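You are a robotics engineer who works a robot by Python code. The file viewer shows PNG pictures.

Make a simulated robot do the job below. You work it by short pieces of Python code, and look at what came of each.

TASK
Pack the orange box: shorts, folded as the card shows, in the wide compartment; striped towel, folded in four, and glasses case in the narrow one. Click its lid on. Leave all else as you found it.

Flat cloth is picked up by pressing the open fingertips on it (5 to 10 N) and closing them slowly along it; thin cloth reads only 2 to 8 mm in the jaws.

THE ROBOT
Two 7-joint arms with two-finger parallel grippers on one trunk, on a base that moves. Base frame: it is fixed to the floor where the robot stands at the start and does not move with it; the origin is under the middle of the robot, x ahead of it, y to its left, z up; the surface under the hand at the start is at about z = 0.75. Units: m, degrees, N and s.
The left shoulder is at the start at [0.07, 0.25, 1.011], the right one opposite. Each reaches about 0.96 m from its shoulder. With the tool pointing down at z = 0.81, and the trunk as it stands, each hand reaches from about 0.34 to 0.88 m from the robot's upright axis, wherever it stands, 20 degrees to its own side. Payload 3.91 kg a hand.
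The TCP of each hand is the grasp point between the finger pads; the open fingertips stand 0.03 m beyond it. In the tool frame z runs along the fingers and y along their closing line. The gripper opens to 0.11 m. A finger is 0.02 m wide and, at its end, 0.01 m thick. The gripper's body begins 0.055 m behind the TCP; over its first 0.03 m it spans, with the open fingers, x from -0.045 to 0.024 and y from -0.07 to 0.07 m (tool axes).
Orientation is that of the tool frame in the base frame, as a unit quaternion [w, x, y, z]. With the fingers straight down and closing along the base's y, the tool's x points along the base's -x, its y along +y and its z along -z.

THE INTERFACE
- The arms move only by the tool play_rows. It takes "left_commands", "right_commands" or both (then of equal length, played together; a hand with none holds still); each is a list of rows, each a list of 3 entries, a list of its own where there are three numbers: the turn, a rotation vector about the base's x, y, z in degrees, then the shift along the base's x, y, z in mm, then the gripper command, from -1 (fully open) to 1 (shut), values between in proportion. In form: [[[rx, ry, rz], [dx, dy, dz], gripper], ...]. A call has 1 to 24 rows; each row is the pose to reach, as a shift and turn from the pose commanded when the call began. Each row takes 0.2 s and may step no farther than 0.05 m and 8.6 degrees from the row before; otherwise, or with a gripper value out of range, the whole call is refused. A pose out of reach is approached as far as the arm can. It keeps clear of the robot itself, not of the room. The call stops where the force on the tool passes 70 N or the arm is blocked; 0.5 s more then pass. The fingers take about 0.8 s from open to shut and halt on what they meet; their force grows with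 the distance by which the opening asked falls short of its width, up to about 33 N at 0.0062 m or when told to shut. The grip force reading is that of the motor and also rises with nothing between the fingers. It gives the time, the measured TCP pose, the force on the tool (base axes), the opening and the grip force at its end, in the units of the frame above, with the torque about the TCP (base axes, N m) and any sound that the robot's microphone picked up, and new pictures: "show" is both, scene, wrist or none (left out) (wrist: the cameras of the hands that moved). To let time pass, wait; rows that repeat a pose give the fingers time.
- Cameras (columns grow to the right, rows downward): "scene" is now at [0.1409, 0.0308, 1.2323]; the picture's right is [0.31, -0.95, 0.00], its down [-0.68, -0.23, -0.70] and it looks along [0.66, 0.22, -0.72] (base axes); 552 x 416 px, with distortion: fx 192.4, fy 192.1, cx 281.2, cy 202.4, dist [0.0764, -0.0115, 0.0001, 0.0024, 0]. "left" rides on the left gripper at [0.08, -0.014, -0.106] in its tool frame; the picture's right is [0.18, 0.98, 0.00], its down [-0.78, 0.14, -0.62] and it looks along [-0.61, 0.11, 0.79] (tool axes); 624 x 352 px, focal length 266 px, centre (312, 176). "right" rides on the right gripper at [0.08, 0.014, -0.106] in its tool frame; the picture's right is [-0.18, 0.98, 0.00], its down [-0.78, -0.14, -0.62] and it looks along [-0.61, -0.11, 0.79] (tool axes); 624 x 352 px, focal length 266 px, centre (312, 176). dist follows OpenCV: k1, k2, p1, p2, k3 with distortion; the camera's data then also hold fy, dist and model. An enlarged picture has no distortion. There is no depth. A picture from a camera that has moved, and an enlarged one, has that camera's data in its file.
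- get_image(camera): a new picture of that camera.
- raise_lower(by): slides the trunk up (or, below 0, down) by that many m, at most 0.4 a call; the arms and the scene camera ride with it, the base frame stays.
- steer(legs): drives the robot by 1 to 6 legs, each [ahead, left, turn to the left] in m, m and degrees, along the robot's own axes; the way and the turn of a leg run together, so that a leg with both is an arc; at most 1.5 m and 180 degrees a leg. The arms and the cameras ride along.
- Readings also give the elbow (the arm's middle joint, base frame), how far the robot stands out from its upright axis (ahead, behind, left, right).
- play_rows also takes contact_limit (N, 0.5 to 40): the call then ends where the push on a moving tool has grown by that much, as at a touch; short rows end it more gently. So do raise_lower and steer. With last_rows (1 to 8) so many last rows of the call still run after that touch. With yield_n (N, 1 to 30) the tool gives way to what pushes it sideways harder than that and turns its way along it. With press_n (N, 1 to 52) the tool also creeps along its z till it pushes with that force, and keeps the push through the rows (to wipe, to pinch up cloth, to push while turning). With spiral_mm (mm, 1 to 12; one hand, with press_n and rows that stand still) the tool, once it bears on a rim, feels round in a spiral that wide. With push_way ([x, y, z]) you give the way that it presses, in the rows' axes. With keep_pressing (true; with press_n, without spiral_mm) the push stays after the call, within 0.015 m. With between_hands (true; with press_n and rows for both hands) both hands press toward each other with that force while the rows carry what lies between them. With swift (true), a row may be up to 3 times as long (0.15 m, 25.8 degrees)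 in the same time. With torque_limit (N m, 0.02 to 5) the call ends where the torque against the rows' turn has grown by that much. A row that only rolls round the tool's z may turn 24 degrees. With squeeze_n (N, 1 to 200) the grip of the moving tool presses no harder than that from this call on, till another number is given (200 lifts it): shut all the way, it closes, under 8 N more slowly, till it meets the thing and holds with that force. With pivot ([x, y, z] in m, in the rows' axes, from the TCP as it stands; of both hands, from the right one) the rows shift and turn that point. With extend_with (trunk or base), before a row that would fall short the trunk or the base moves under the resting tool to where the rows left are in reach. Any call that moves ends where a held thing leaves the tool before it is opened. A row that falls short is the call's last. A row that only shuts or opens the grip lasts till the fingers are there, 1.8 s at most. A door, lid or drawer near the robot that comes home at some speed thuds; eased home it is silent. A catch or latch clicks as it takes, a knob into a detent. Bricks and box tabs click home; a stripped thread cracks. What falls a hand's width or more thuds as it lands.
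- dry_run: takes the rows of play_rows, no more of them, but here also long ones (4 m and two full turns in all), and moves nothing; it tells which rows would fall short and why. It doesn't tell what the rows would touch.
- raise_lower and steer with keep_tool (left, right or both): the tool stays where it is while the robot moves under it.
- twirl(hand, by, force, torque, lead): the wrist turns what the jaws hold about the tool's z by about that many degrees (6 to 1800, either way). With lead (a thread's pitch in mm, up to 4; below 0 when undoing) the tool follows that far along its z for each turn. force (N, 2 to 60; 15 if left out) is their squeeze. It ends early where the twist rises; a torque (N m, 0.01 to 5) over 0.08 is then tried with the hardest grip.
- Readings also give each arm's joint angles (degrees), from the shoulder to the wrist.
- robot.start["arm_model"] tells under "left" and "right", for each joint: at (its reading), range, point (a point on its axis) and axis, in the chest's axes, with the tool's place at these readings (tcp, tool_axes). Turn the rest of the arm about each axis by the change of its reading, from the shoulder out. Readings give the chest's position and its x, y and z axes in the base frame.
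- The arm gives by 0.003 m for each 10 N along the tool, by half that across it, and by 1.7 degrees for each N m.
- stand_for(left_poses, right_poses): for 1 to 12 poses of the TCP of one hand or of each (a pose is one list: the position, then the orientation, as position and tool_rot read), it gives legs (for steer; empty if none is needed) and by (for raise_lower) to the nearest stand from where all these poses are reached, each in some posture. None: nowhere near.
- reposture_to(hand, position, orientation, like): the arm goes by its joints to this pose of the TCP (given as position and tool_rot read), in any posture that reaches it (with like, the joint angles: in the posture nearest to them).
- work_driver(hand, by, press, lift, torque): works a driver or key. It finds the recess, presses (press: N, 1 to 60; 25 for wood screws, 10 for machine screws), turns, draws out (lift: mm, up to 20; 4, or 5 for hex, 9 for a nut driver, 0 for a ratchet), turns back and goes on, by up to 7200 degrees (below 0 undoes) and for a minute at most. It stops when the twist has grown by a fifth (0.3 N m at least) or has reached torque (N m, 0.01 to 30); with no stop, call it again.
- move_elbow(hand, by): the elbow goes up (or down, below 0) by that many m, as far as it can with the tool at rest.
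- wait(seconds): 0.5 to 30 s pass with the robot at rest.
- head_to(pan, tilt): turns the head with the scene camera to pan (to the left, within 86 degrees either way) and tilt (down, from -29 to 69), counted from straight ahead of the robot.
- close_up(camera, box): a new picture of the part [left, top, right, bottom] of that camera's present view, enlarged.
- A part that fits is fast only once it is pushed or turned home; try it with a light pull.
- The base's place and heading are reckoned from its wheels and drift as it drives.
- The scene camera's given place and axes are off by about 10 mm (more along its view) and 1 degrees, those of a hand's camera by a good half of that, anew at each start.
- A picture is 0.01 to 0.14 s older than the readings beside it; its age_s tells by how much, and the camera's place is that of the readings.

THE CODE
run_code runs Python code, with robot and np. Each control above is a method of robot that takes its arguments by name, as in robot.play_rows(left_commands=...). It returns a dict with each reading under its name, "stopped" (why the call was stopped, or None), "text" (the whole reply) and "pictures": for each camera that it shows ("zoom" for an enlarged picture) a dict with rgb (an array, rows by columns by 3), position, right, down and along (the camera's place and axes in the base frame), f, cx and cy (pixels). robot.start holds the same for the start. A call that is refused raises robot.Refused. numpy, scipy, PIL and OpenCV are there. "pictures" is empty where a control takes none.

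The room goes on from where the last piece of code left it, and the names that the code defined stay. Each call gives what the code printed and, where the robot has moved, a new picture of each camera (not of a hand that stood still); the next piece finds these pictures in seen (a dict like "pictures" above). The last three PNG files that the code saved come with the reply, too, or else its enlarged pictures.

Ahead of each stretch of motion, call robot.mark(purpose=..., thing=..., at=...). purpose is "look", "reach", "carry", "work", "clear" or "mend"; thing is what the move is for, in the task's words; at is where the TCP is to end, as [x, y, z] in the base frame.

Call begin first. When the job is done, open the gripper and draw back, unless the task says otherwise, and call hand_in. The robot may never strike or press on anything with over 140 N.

Request:
begin()

```text
The code runs in /workdir/runs/start0.
time_s: 0.0
left_position: [0.431, 0.4471, 0.9931]
left_tool_rot: [-0.003, 0.001, 1.0, -0.002]
left_ft_force: [0.0, 0.0, 0.0]
left_ft_torque: [0.0, 0.0, 0.0]
left_finger_gap: 0.1099
left_finger_force: 0.1
left_joint angles: [-3.8, 112.9, 17.1, 115.7, 116.3, -91.1, 30.1]
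left_elbow: [0.0999, 0.616, 1.17]
right_position: [0.539, 0.0517, 0.9397]
right_tool_rot: [-0.001, 0.002, 1.0, -0.003]
right_ft_force: [0.0, 0.0, 0.0]
right_ft_torque: [0.0, 0.0, 0.0]
right_finger_gap: 0.1099
right_finger_force: 0.1
right_joint angles: [97.9, 11.0, -81.7, 91.3, -82.1, 99.8, -98.3]
right_elbow: [0.4621, -0.3068, 1.068]
trunk travel left (down, up): [-0.446, 0.494]
robot x, y, heading: [-0.0011, 0.0003, -0.2]
stands out: [0.58, 0.29, 0.7, 0.37]
chest position: [0.0034, 0.0019, 1.0104]
chest axes: [[1.0, 0.0, -0.0033], [0.0, 1.0, -0.0017], [0.0033, 0.0017, 1.0]]
head pan, tilt: [18.3, 45.7]
at 0 s; pictures: scene, right, left
```

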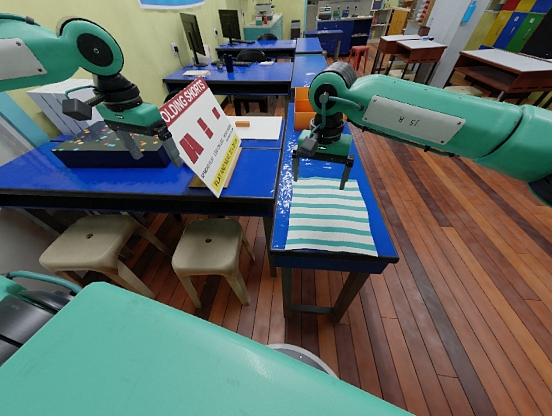

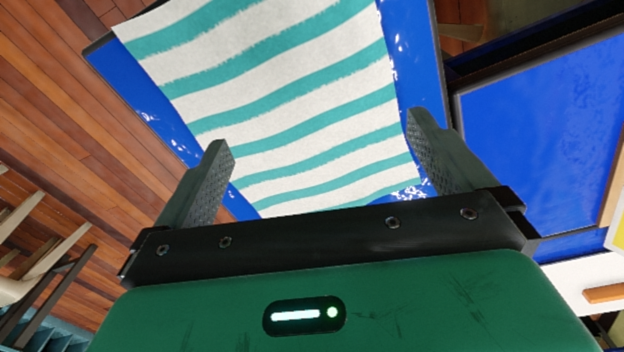

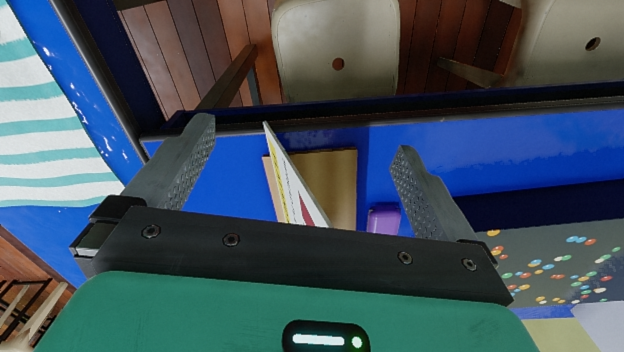

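```python
import numpy as np
from PIL import Image
print(robot.start.keys())
for k,v in robot.start['pictures'].items():
    print(k,{a:b for a,b in v.items() if a!='rgb'})
print(robot.start['arm_model'])
r=robot.close_up(camera='scene',box=[140,60,260,200]); Image.fromarray(r['pictures']['zoom']['rgb']).save('a.png'); print(r['text'])
r=robot.close_up(camera='scene',box=[200,50,420,270]); Image.fromarray(r['pictures']['zoom']['rgb']).save('b.png')
r=robot.close_up(camera='scene',box=[0,60,200,220]); Image.fromarray(r['pictures']['zoom']['rgb']).save('c.png')
```

```text
dict_keys(['stopped', 'text', 'time_s', 'left_position', 'left_tool_rot', 'left_ft_force', 'left_ft_torque', 'left_finger_gap', 'left_finger_force', 'left_joint angles', 'left_elbow', 'right_position', 'right_tool_rot', 'right_ft_force', 'right_ft_torque', 'right_finger_gap', 'right_finger_force', 'right_joint angles', 'right_elbow', 'trunk travel left (down, up)', 'robot x, y, heading', 'stands out', 'chest position', 'chest axes', 'head pan, tilt', 'pictures', 'arm_model'])
scene {'position': array([0.1409, 0.0308, 1.2323]), 'right': array([ 3.134e-01, -9.496e-01,  6.000e-04]), 'down': array([-0.6815, -0.2254, -0.6962]), 'along': array([ 0.6613,  0.2178, -0.7178]), 'f': 192.4, 'cx': 281.2, 'cy': 202.4, 'fy': 192.1, 'dist': array([ 0.0764, -0.0115,  0.0001,  0.0024,  0.    ]), 'model': 'radial', 'age_s': 0.093}
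right {'position': array([0.4585, 0.0666, 1.0458]), 'right': array([ 0.1818,  0.9833, -0.0049]), 'down': array([ 0.7747, -0.1402,  0.6166]), 'along': array([ 0.6056, -0.1159, -0.7872]), 'f': 266.2, 'cx': 312.0, 'cy': 176.0, 'age_s': 0.11}
left {'position': array([0.3525, 0.4334, 1.0996]), 'right': array([-1.765e-01,  9.843e-01, -9.000e-04]), 'down': array([0.7785, 0.1401, 0.6117]), 'along': array([ 0.6023,  0.1073, -0.7911]), 'f': 266.2, 'cx': 312.0, 'cy': 176.0, 'age_s': 0.105}
{'left': {'at': [-3.76, 112.92, 17.06, 115.74, 116.26, -91.14, 30.13], 'range': [[-66.0, 170.0], [-23.0, 147.0], [-147.0, 147.0], [2.0, 144.0], [-164.0, 164.0], [-115.0, 115.0], [-172.0, 172.0]], 'point': [[0.0666, 0.1726, 0.0009], [0.0666, 0.2482, 0.001], [0.0695, 0.3587, 0.0478], [0.0957, 0.6141, 0.1613], [0.2069, 0.5701, 0.1725], [0.4243, 0.4436, 0.1774], [0.4243, 0.4436, 0.1224]], 'axis': [[0.0, -1.0, -0.0017], [0.9981, 0.0001, -0.0623], [-0.0243, -0.9204, -0.3902], [0.238, 0.3738, -0.8965], [-0.8641, 0.503, -0.0196], [-0.5031, -0.8642, -0.0004], [0.0, -0.0005, 1.0]], 'slides': [False, False, False, False, False, False, False], 'tcp': [0.4243, 0.4437, -0.0126], 'tool_axes': [[-1.0, 0.0013, 0.0], [0.0013, 1.0, 0.0005], [0.0, 0.0005, -1.0]]}, 'right': {'at': [97.86, 10.98, -81.73, 91.3, -82.1, 99.77, -98.27], 'range': [[-66.0, 170.0], [-23.0, 147.0], [-147.0, 147.0], [2.0, 144.0], [-164.0, 164.0], [-115.0, 115.0], [-172.0, 172.0]], 'point': [[0.0666, -0.1762, 0.0002], [0.0666, -0.2518, 0.0001], [0.1833, -0.2746, 0.0166], [0.4588, -0.3086, 0.0584], [0.4954, -0.1965, 0.0811], [0.5317, 0.0489, 0.1232], [0.532, 0.0487, 0.0682]], 'axis': [[0.0, -1.0, -0.0017], [0.1401, 0.0017, -0.9901], [0.972, -0.1907, 0.1372], [-0.1658, -0.1429, 0.9757], [0.1443, 0.9753, 0.1674], [-0.9891, 0.1474, -0.0057], [0.0053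, -0.0031, -1.0]], 'slides': [False, False, False, False, False, False, False], 'tcp': [0.5327, 0.0483, -0.0668], 'tool_axes': [[-1.0, 0.0035, -0.0053], [0.0036, 1.0, -0.0031], [0.0053, -0.0031, -1.0]]}}
3.08 times; it has an f, cx and cy of its own
at 0 s; pictures: a.png, b.png, c.png
```

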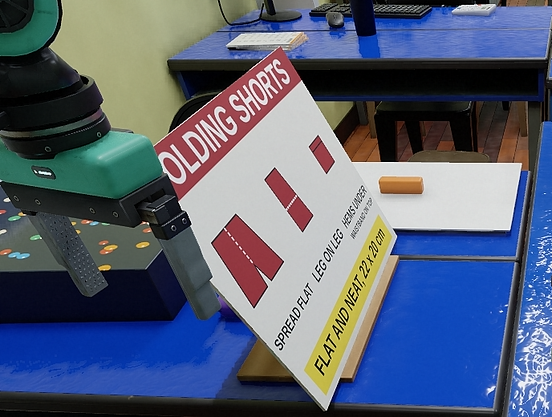

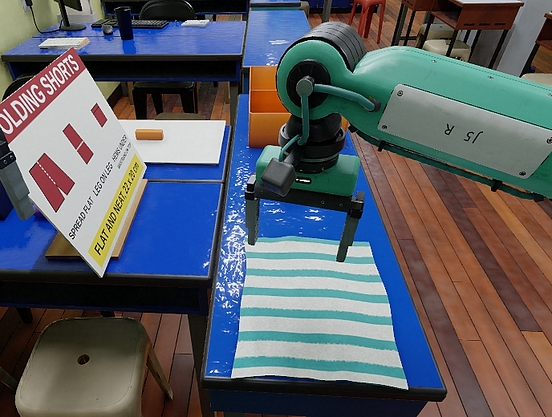

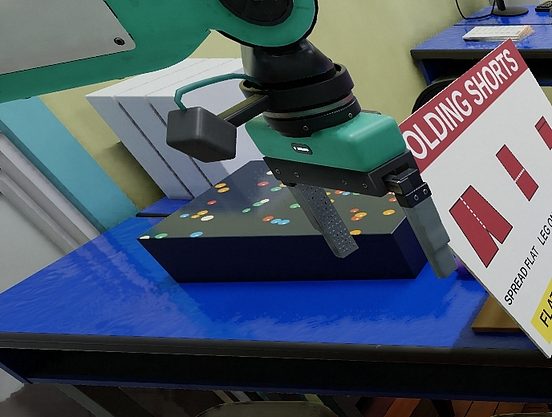

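```python
def cu(cam,box,name,scale=None):
    r=robot.close_up(camera=cam,box=box); p=r['pictures']['zoom']
    im=Image.fromarray(p['rgb'])
    if scale: im=im.resize((int(im.width*scale),int(im.height*scale)),Image.LANCZOS)
    im.save(name); return p
cu('scene',[165,105,245,200],'a.png',2)
cu('scene',[40,100,180,180],'b.png',2)
cu('left',[340,180,624,352],'c.png',1.5)
```

```text
at 0 s; pictures: a.png, b.png, c.png
```

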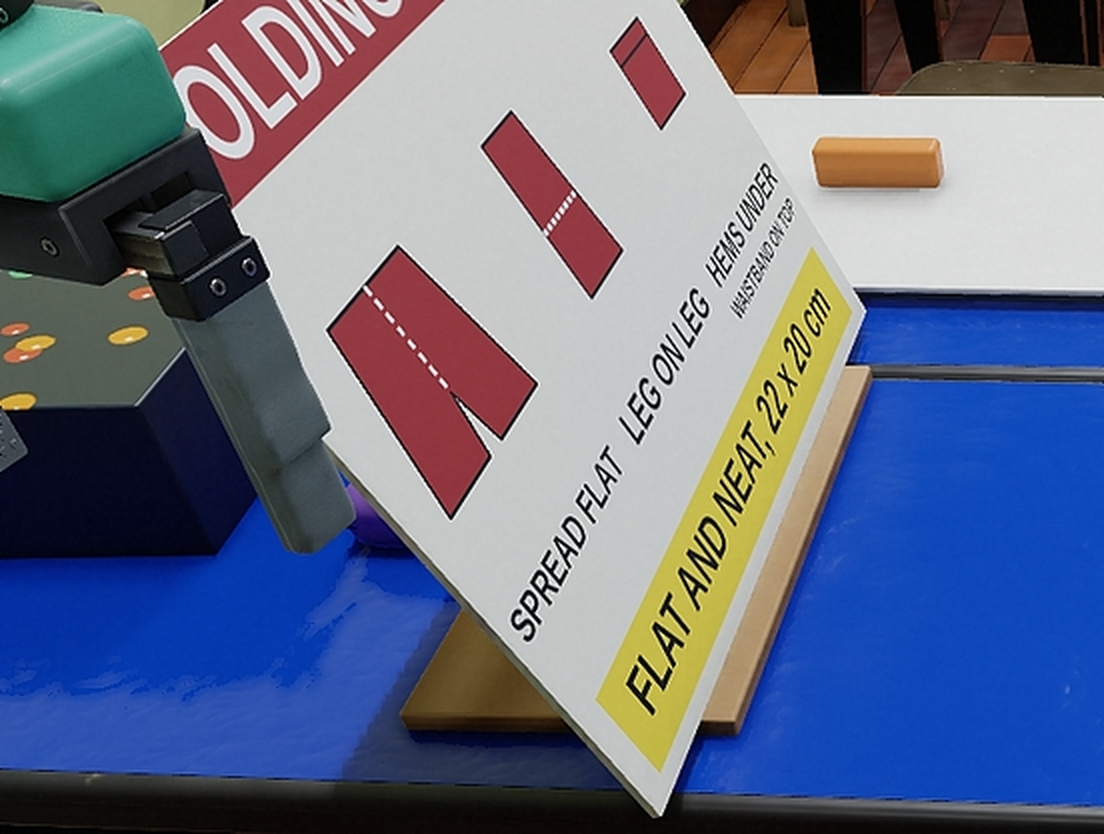

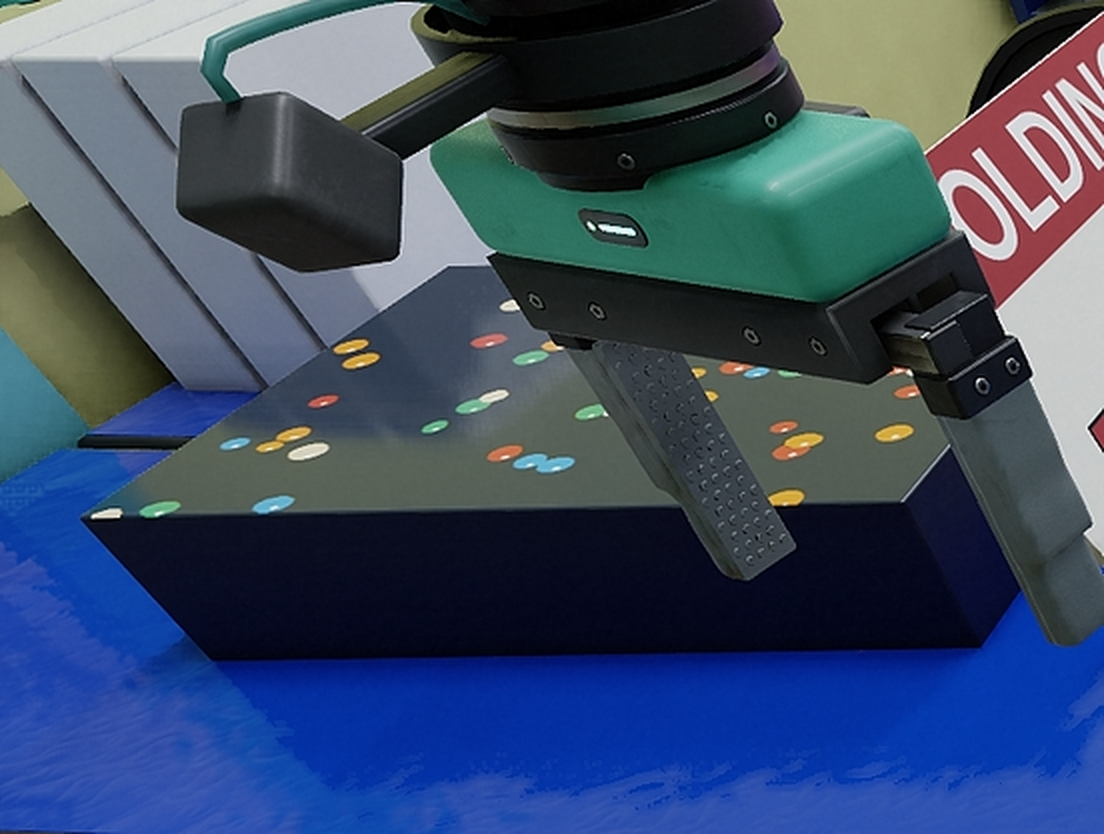

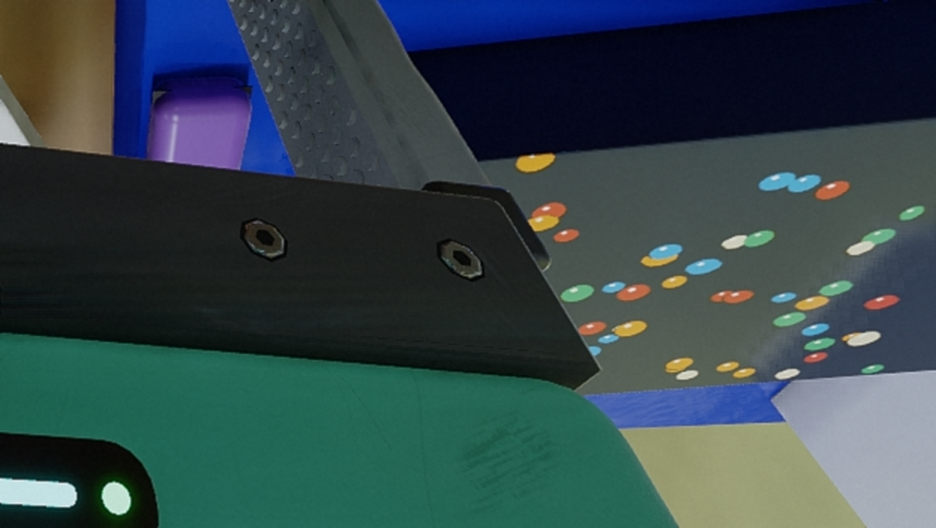

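```python
cu('scene',[270,30,370,160],'a.png',2)
cu('scene',[130,0,350,110],'b.png',2)
cu('scene',[330,0,552,150],'c.png',2)
```

```text
at 0 s; pictures: a.png, b.png, c.png
```

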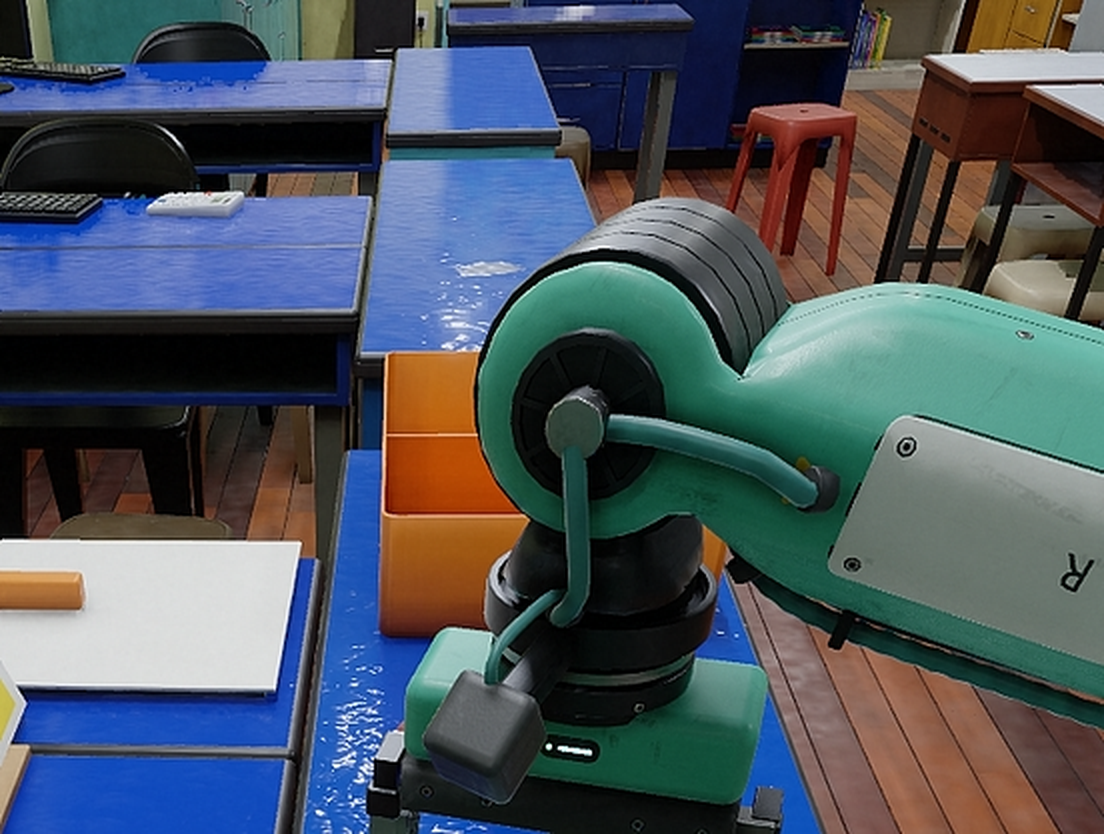

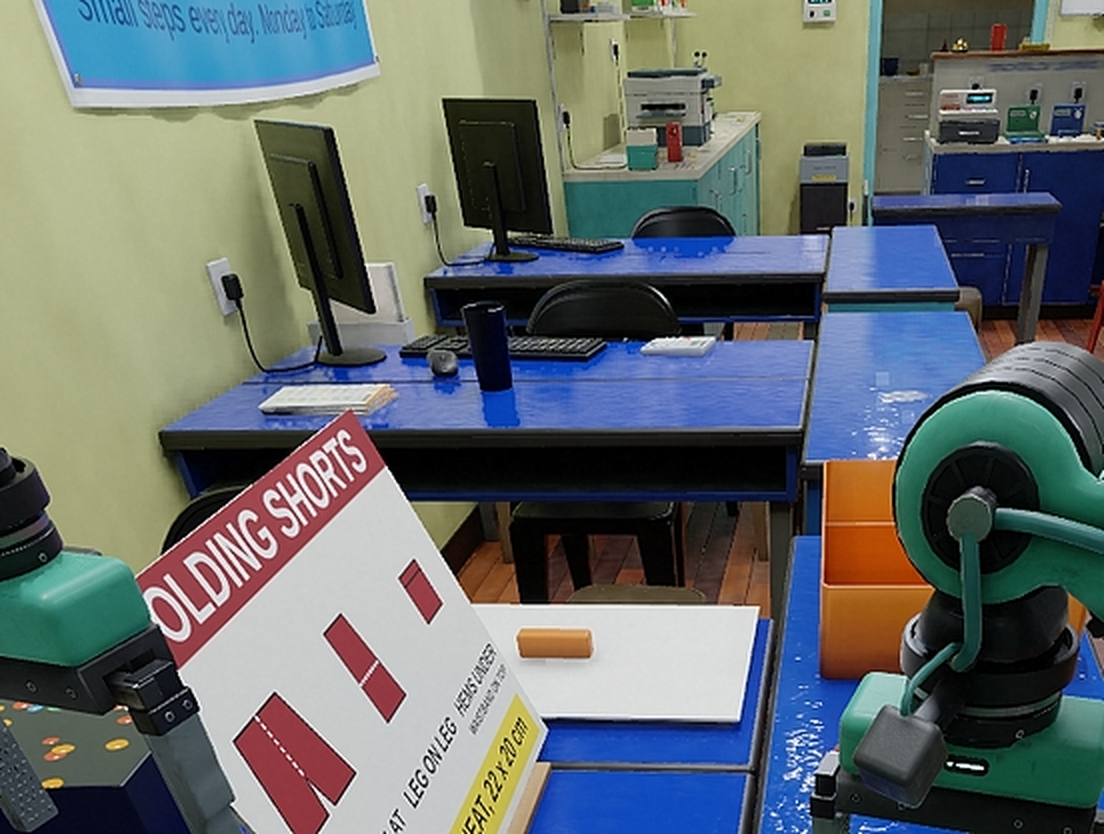

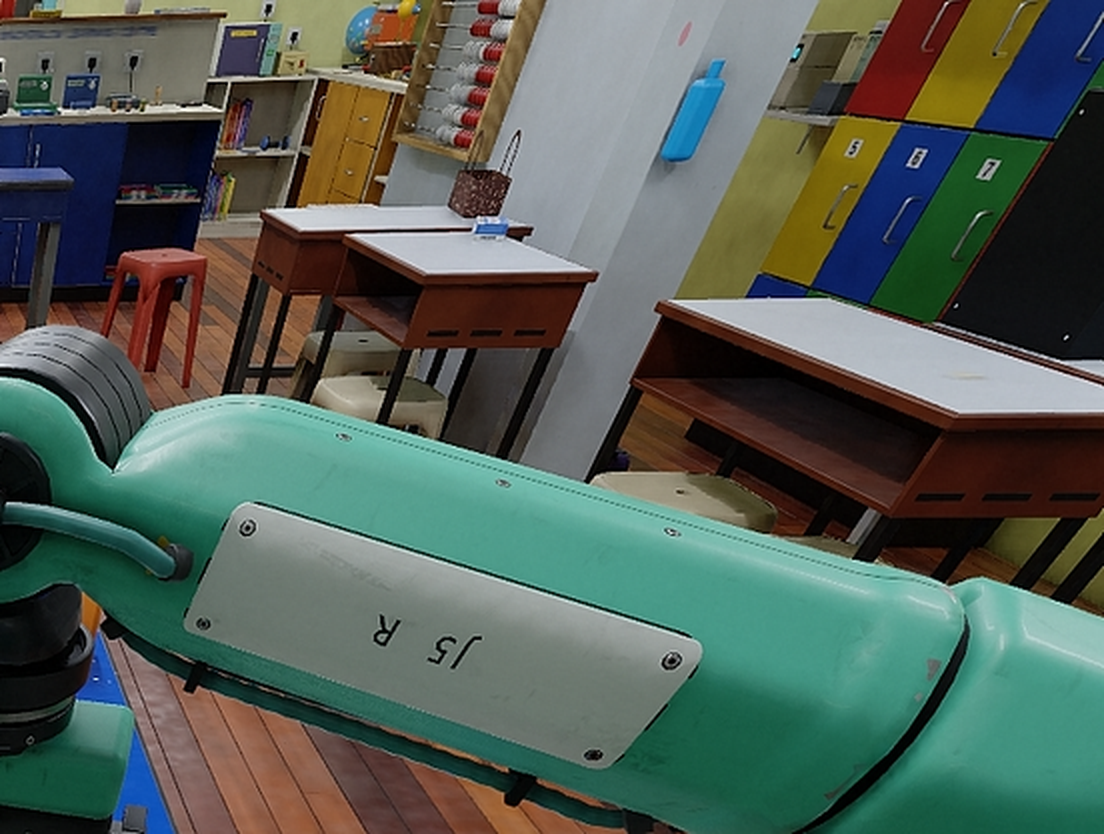

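```python
import cv2
from scipy.spatial.transform import Rotation as R
np.set_printoptions(precision=4,suppress=True,linewidth=150)
def ray(p,u,v):
    if 'dist' in p and p.get('dist') is not None:
        K=np.array([[p['f'],0,p['cx']],[0,p.get('fy',p['f']),p['cy']],[0,0,1]])
        x,y=cv2.undistortPointsIter(np.array([[[u,v]]],float),K,np.array(p['dist'],float),None,None,(3,100,1e-9))[0,0]
    else:
        x=(u-p['cx'])/p['f']; y=(v-p['cy'])/p.get('fy',p['f'])
    d=np.array(p['along'])+x*np.array(p['right'])+y*np.array(p['down'])
    return d/np.linalg.norm(d)
def bp(p,u,v,z=0.75):
    d=ray(p,u,v); o=np.array(p['position']); return o+d*(z-o[2])/d[2]
def proj(p,X):
    X=np.atleast_2d(np.array(X,float))-np.array(p['position'])
    c=np.stack([X@np.array(p['right']),X@np.array(p['down']),X@np.array(p['along'])],1)
    K=np.array([[p['f'],0,p['cx']],[0,p.get('fy',p['f']),p['cy']],[0,0,1]])
    d=np.array(p['dist'],float) if p.get('dist') is not None else np.zeros(5)
    return cv2.projectPoints(c,np.zeros(3),np.zeros(3),K,d)[0][:,0]
def ortho(p,x0,x1,y0,y1,z=0.75,res=0.001,name=None,grid=0.05):
    xs=np.arange(x1,x0,-res); ys=np.arange(y1,y0,-res)
    X,Y=np.meshgrid(xs,ys,indexing='ij')
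    P=np.stack([X.ravel(),Y.ravel(),np.full(X.size,z)],1)
    Q=P-np.array(p['position'])
    c=np.stack([Q@np.array(p['right']),Q@np.array(p['down']),Q@np.array(p['along'])],1)
    x=c[:,0]/c[:,2]; y=c[:,1]/c[:,2]
    bad=(c[:,2]<=0.01)
    if p.get('dist') is not None:
        k1,k2,p1,p2,k3=p['dist']; r2=x*x+y*y; bad|=r2>4
        f=1+k1*r2+k2*r2*r2+k3*r2**3
        x,y=x*f+2*p1*x*y+p2*(r2+2*x*x), y*f+p1*(r2+2*y*y)+2*p2*x*y
    u=p['f']*x+p['cx']; v=p.get('fy',p['f'])*y+p['cy']
    u[bad]=-10
    im=cv2.remap(np.ascontiguousarray(p['rgb']),u.reshape(X.shape).astype('f4'),v.reshape(X.shape).astype('f4'),cv2.INTER_CUBIC)
    if grid:
        ov=im.copy()
        for gx in np.arange(np.ceil(x0/grid)*grid,x1,grid):
            r=int(round((x1-gx)/res)); cv2.line(ov,(0,r),(im.shape[1],r),(255,255,0),1)
        for gy in np.arange(np.ceil(y0/grid)*grid,y1,grid):
            c_=int(round((y1-gy)/res)); cv2.line(ov,(c_,0),(c_,im.shape[0]),(255,255,0),1)
        im=cv2.addWeighted(im,0.7,ov,0.3,0)
        for gx in np.arange(np.ceil(x0/grid)*grid,x1,grid):
            r=int(round((x1-gx)/res)); cv2.putText(im,'%.2f'%gx,(0,r),0,0.4,(255,0,0),1)
        for gy in np.arange(np.ceil(y0/grid)*grid,y1,grid):
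            c_=int(round((y1-gy)/res)); cv2.putText(im,'%.2f'%gy,(c_-14,12),0,0.4,(255,0,0),1)
    if name: Image.fromarray(im).save(name)
    return im
S0=robot.start['pictures']['scene']
ortho(S0,0.2,1.6,-0.4,1.2,res=0.0015,name='a.png',grid=0.1)
ortho(robot.start['pictures']['right'],0.2,1.2,-0.4,0.6,res=0.0012,name='b.png',grid=0.1)
ortho(robot.start['pictures']['left'],0.2,1.2,-0.1,1.1,res=0.0012,name='c.png',grid=0.1)
```

```text
at 0 s; pictures: a.png, b.png, c.png
```

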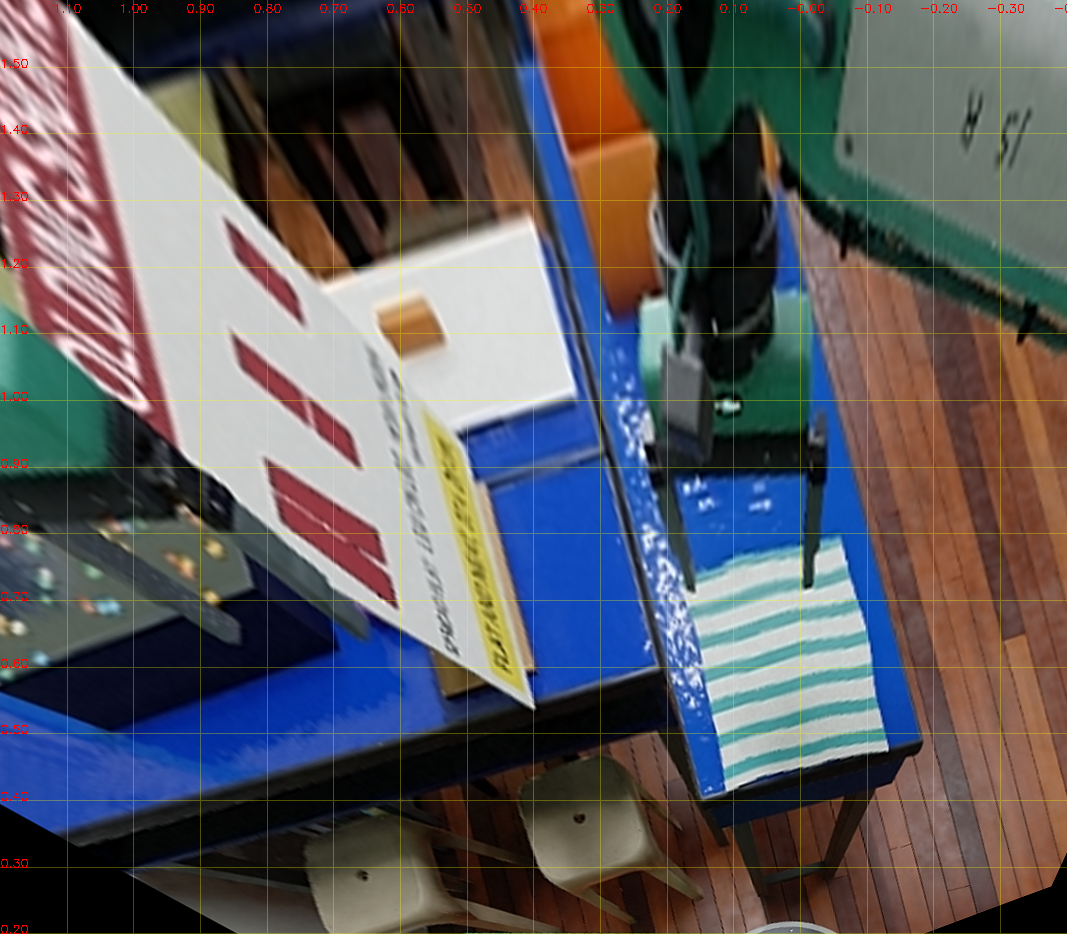

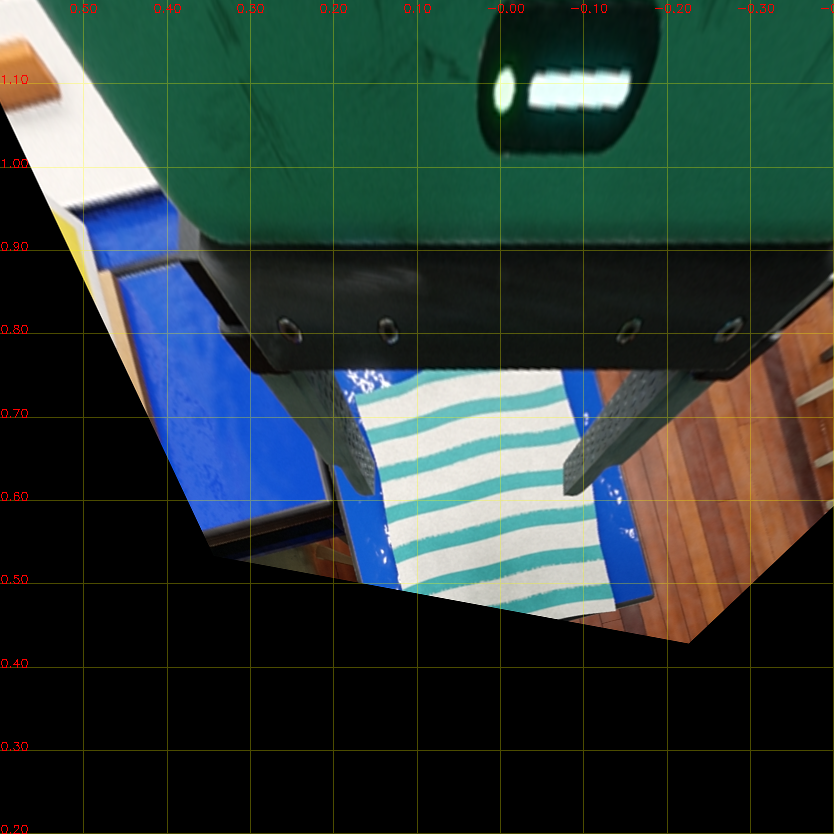

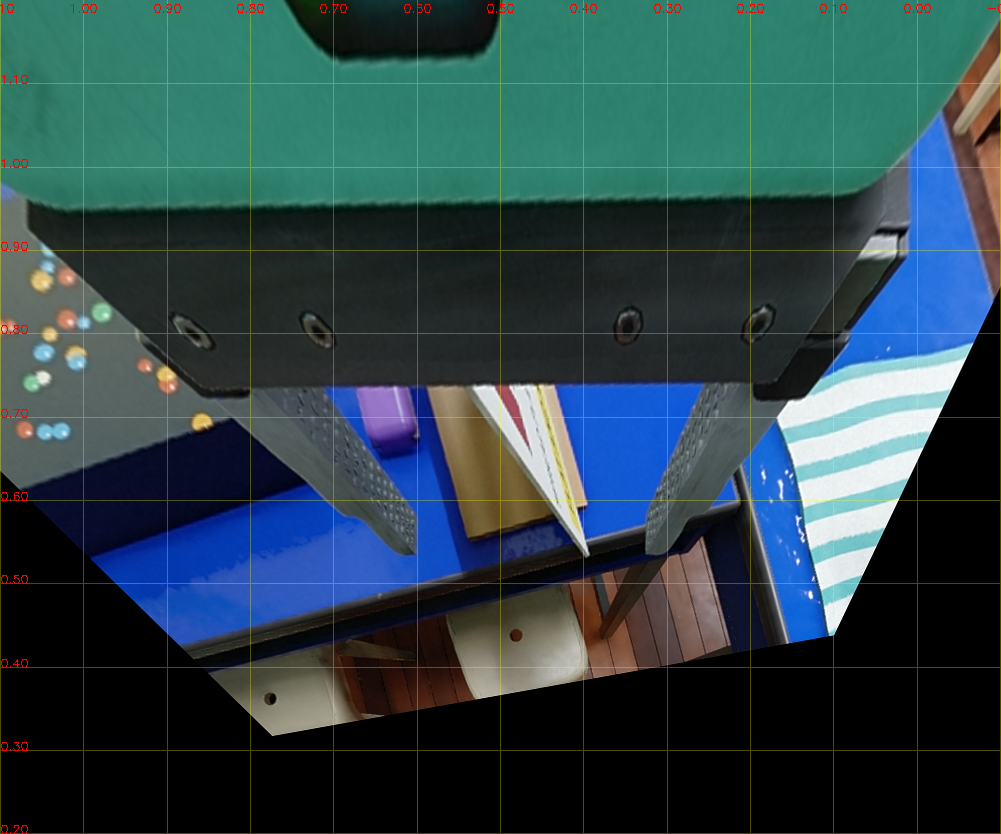

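```python
cu('scene',[280,120,372,189],'a.png',2)
cu('left',[0,150,200,352],'b.png',1.5)
cu('right',[440,150,624,352],'c.png',1.5)
```

```text
at 0 s; pictures: a.png, b.png, c.png
```

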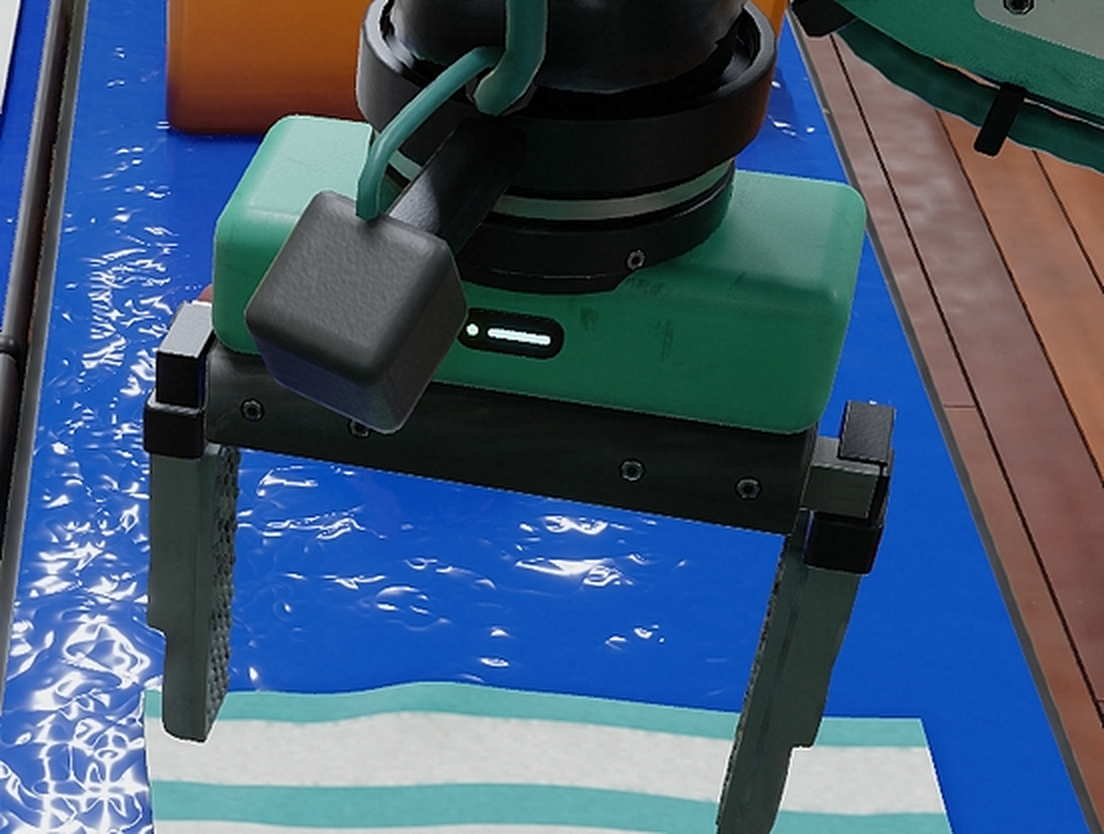

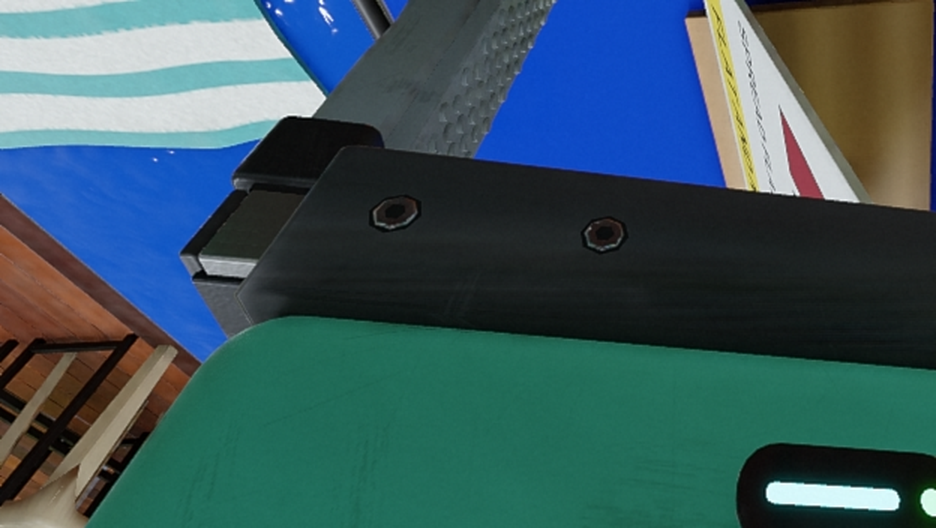

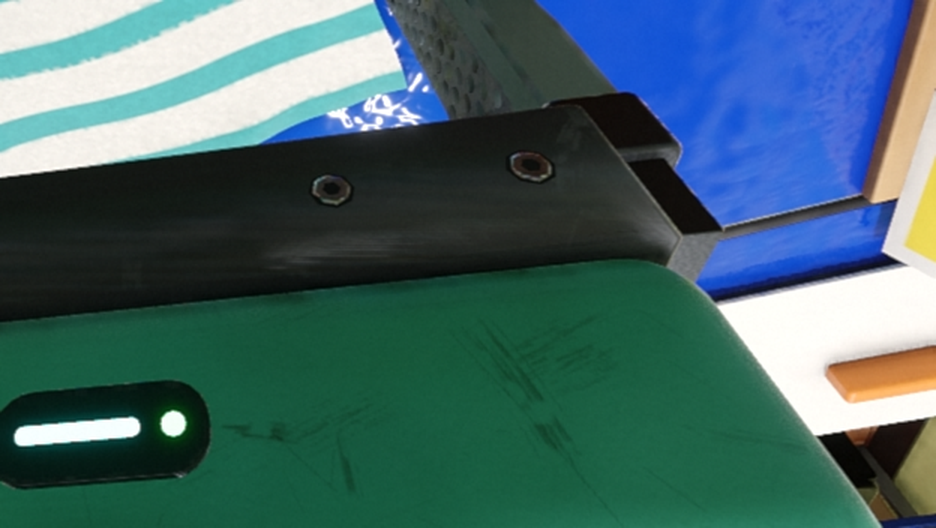

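```python
robot.mark(purpose='look',thing='shorts',at=[0.539,0.052,0.94])
r=robot.head_to(pan=-60,tilt=30)
S1=r['pictures']['scene']
Image.fromarray(S1['rgb']).resize((1104,832),Image.LANCZOS).save('a.png')
print(r['text'])
```

```text
time_s: 1.9
left_position: [0.4315, 0.4468, 0.9929]
left_tool_rot: [-0.003, 0.001, 1.0, -0.002]
left_ft_force: [0.0, -0.1, 0.1]
left_ft_torque: [0.01, 0.01, 0.0]
left_finger_gap: 0.1099
left_finger_force: 0.1
left_joint angles: [-4.0, 113.0, 17.1, 115.7, 116.4, -91.0, 30.1]
left_elbow: [0.0999, 0.6159, 1.1712]
right_position: [0.5391, 0.0517, 0.9399]
right_tool_rot: [-0.001, 0.002, 1.0, -0.003]
right_ft_force: [-0.1, -0.2, 0.0]
right_ft_torque: [0.03, -0.01, 0.0]
right_finger_gap: 0.1099
right_finger_force: 0.0
right_joint angles: [97.9, 10.9, -81.7, 91.2, -82.0, 99.8, -98.3]
right_elbow: [0.462, -0.3059, 1.0682]
trunk travel left (down, up): [-0.446, 0.494]
robot x, y, heading: [-0.0011, 0.0003, -0.2]
stands out: [0.58, 0.29, 0.7, 0.37]
chest position: [0.0034, 0.0018, 1.0104]
chest axes: [[1.0, 0.0, -0.0033], [0.0, 1.0, -0.0017], [0.0033, 0.0017, 1.0]]
head pan, tilt: [-60.0, 30.0]
at 2 s; pictures: scene, a.png
```

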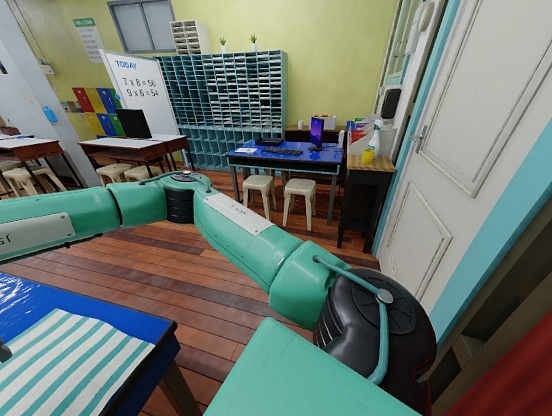

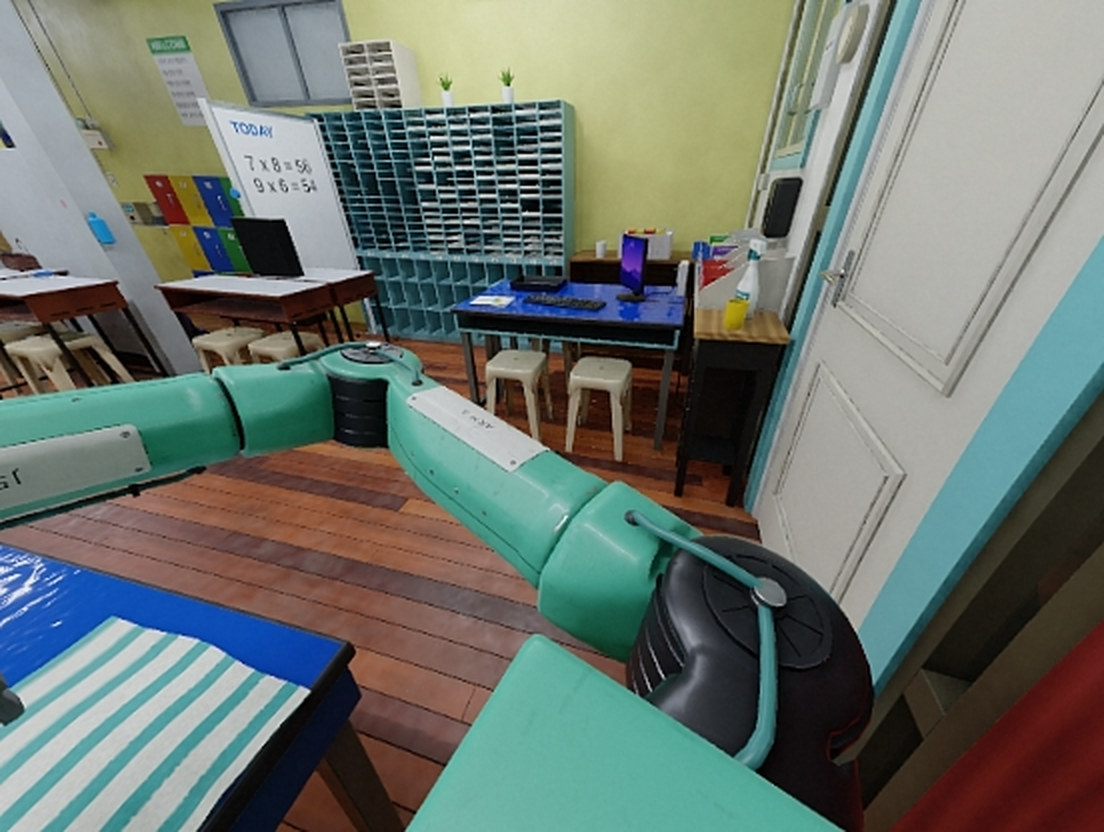

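```python
print(ray(S1,540,390),S1['position'])
r=robot.head_to(pan=-86,tilt=45)
S2=r['pictures']['scene']
Image.fromarray(S2['rgb']).resize((1104,832),Image.LANCZOS).save('a.png')
print({a:b for a,b in S2.items() if a!='rgb'})
```

```text
[-0.4619 -0.5449 -0.6998] [ 0.1061 -0.0874  1.2594]
{'position': array([ 0.0605, -0.0896,  1.2337]), 'right': array([-0.9976, -0.0694,  0.0034]), 'down': array([-0.0515,  0.7052, -0.7071]), 'along': array([ 0.0466, -0.7056, -0.7071]), 'f': 192.4, 'cx': 281.2, 'cy': 202.4, 'fy': 192.1, 'dist': array([ 0.0764, -0.0115,  0.0001,  0.0024,  0.    ]), 'model': 'radial', 'age_s': 0.11}
at 3 s; pictures: scene, a.png
```

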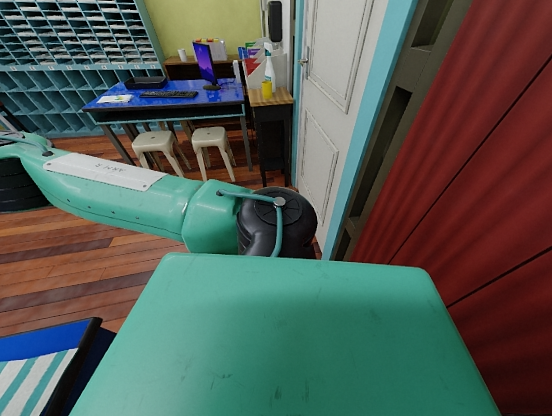

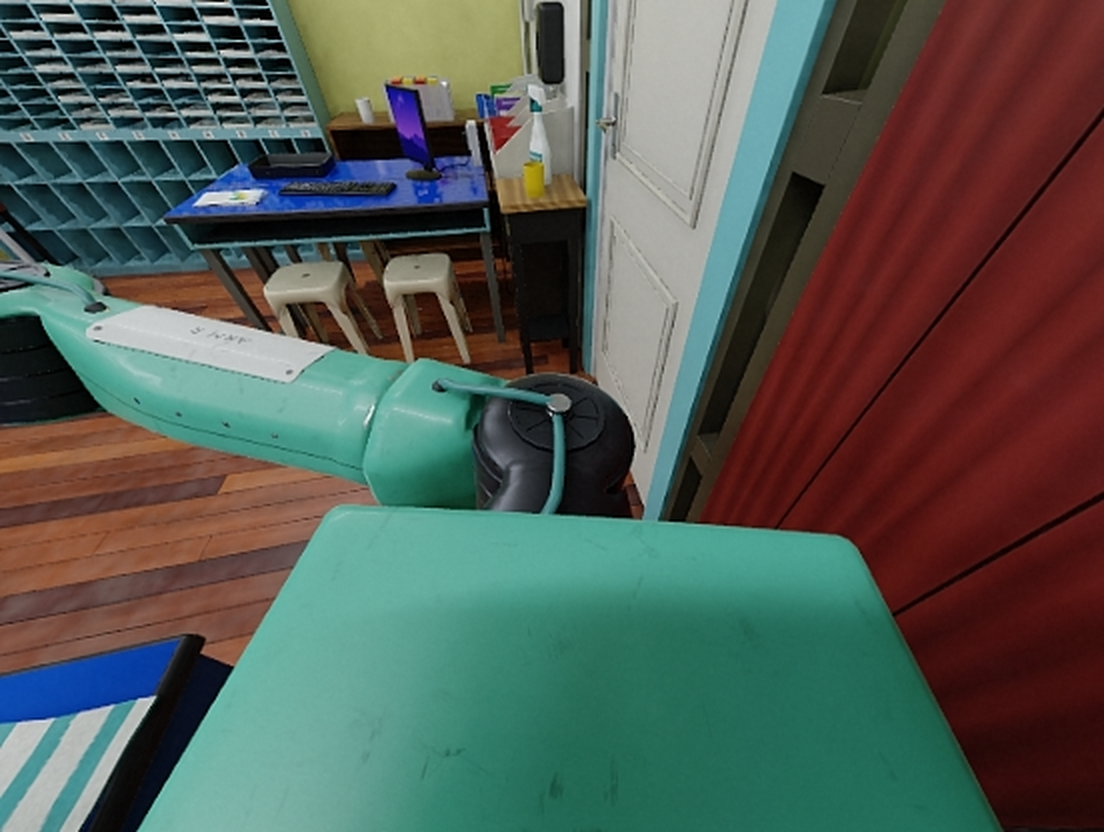

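```python
r=robot.head_to(pan=65,tilt=35)
S3=r['pictures']['scene']
Image.fromarray(S3['rgb']).resize((1104,832),Image.LANCZOS).save('a.png')
```

```text
at 6 s; pictures: scene, a.png
```

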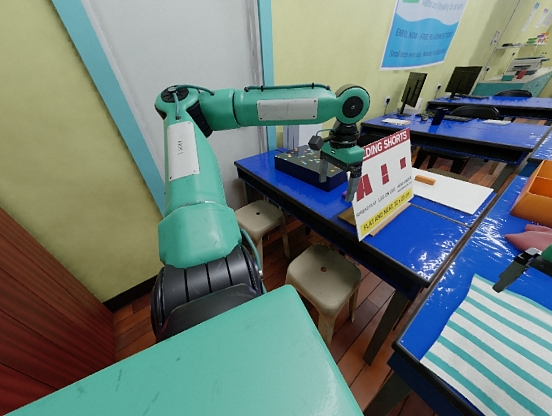

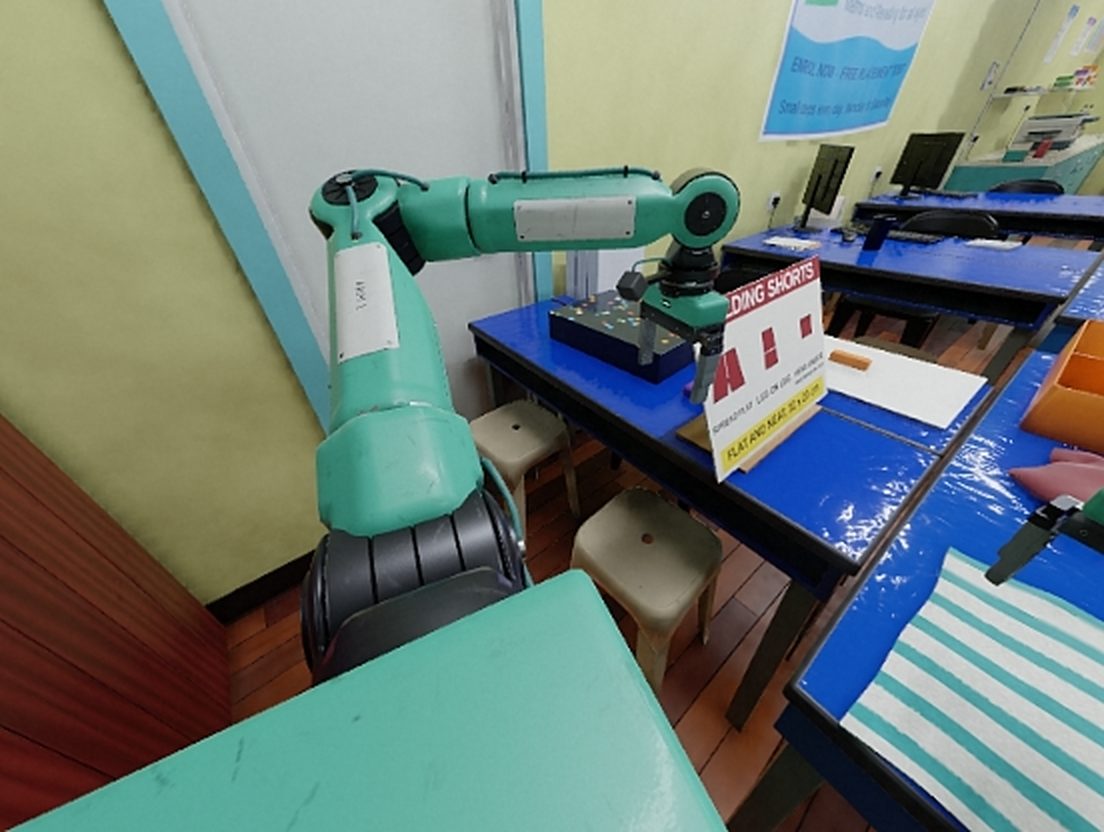

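```python
cu('scene',[440,150,552,290],'a.png',2)
cu('scene',[330,120,500,250],'b.png',2)
ortho(S3,0.2,1.6,-0.4,1.2,res=0.0015,name='c.png',grid=0.1)
print(S3['position'])
```

```text
[0.0968 0.0932 1.2503]
at 6 s; pictures: a.png, b.png, c.png
```

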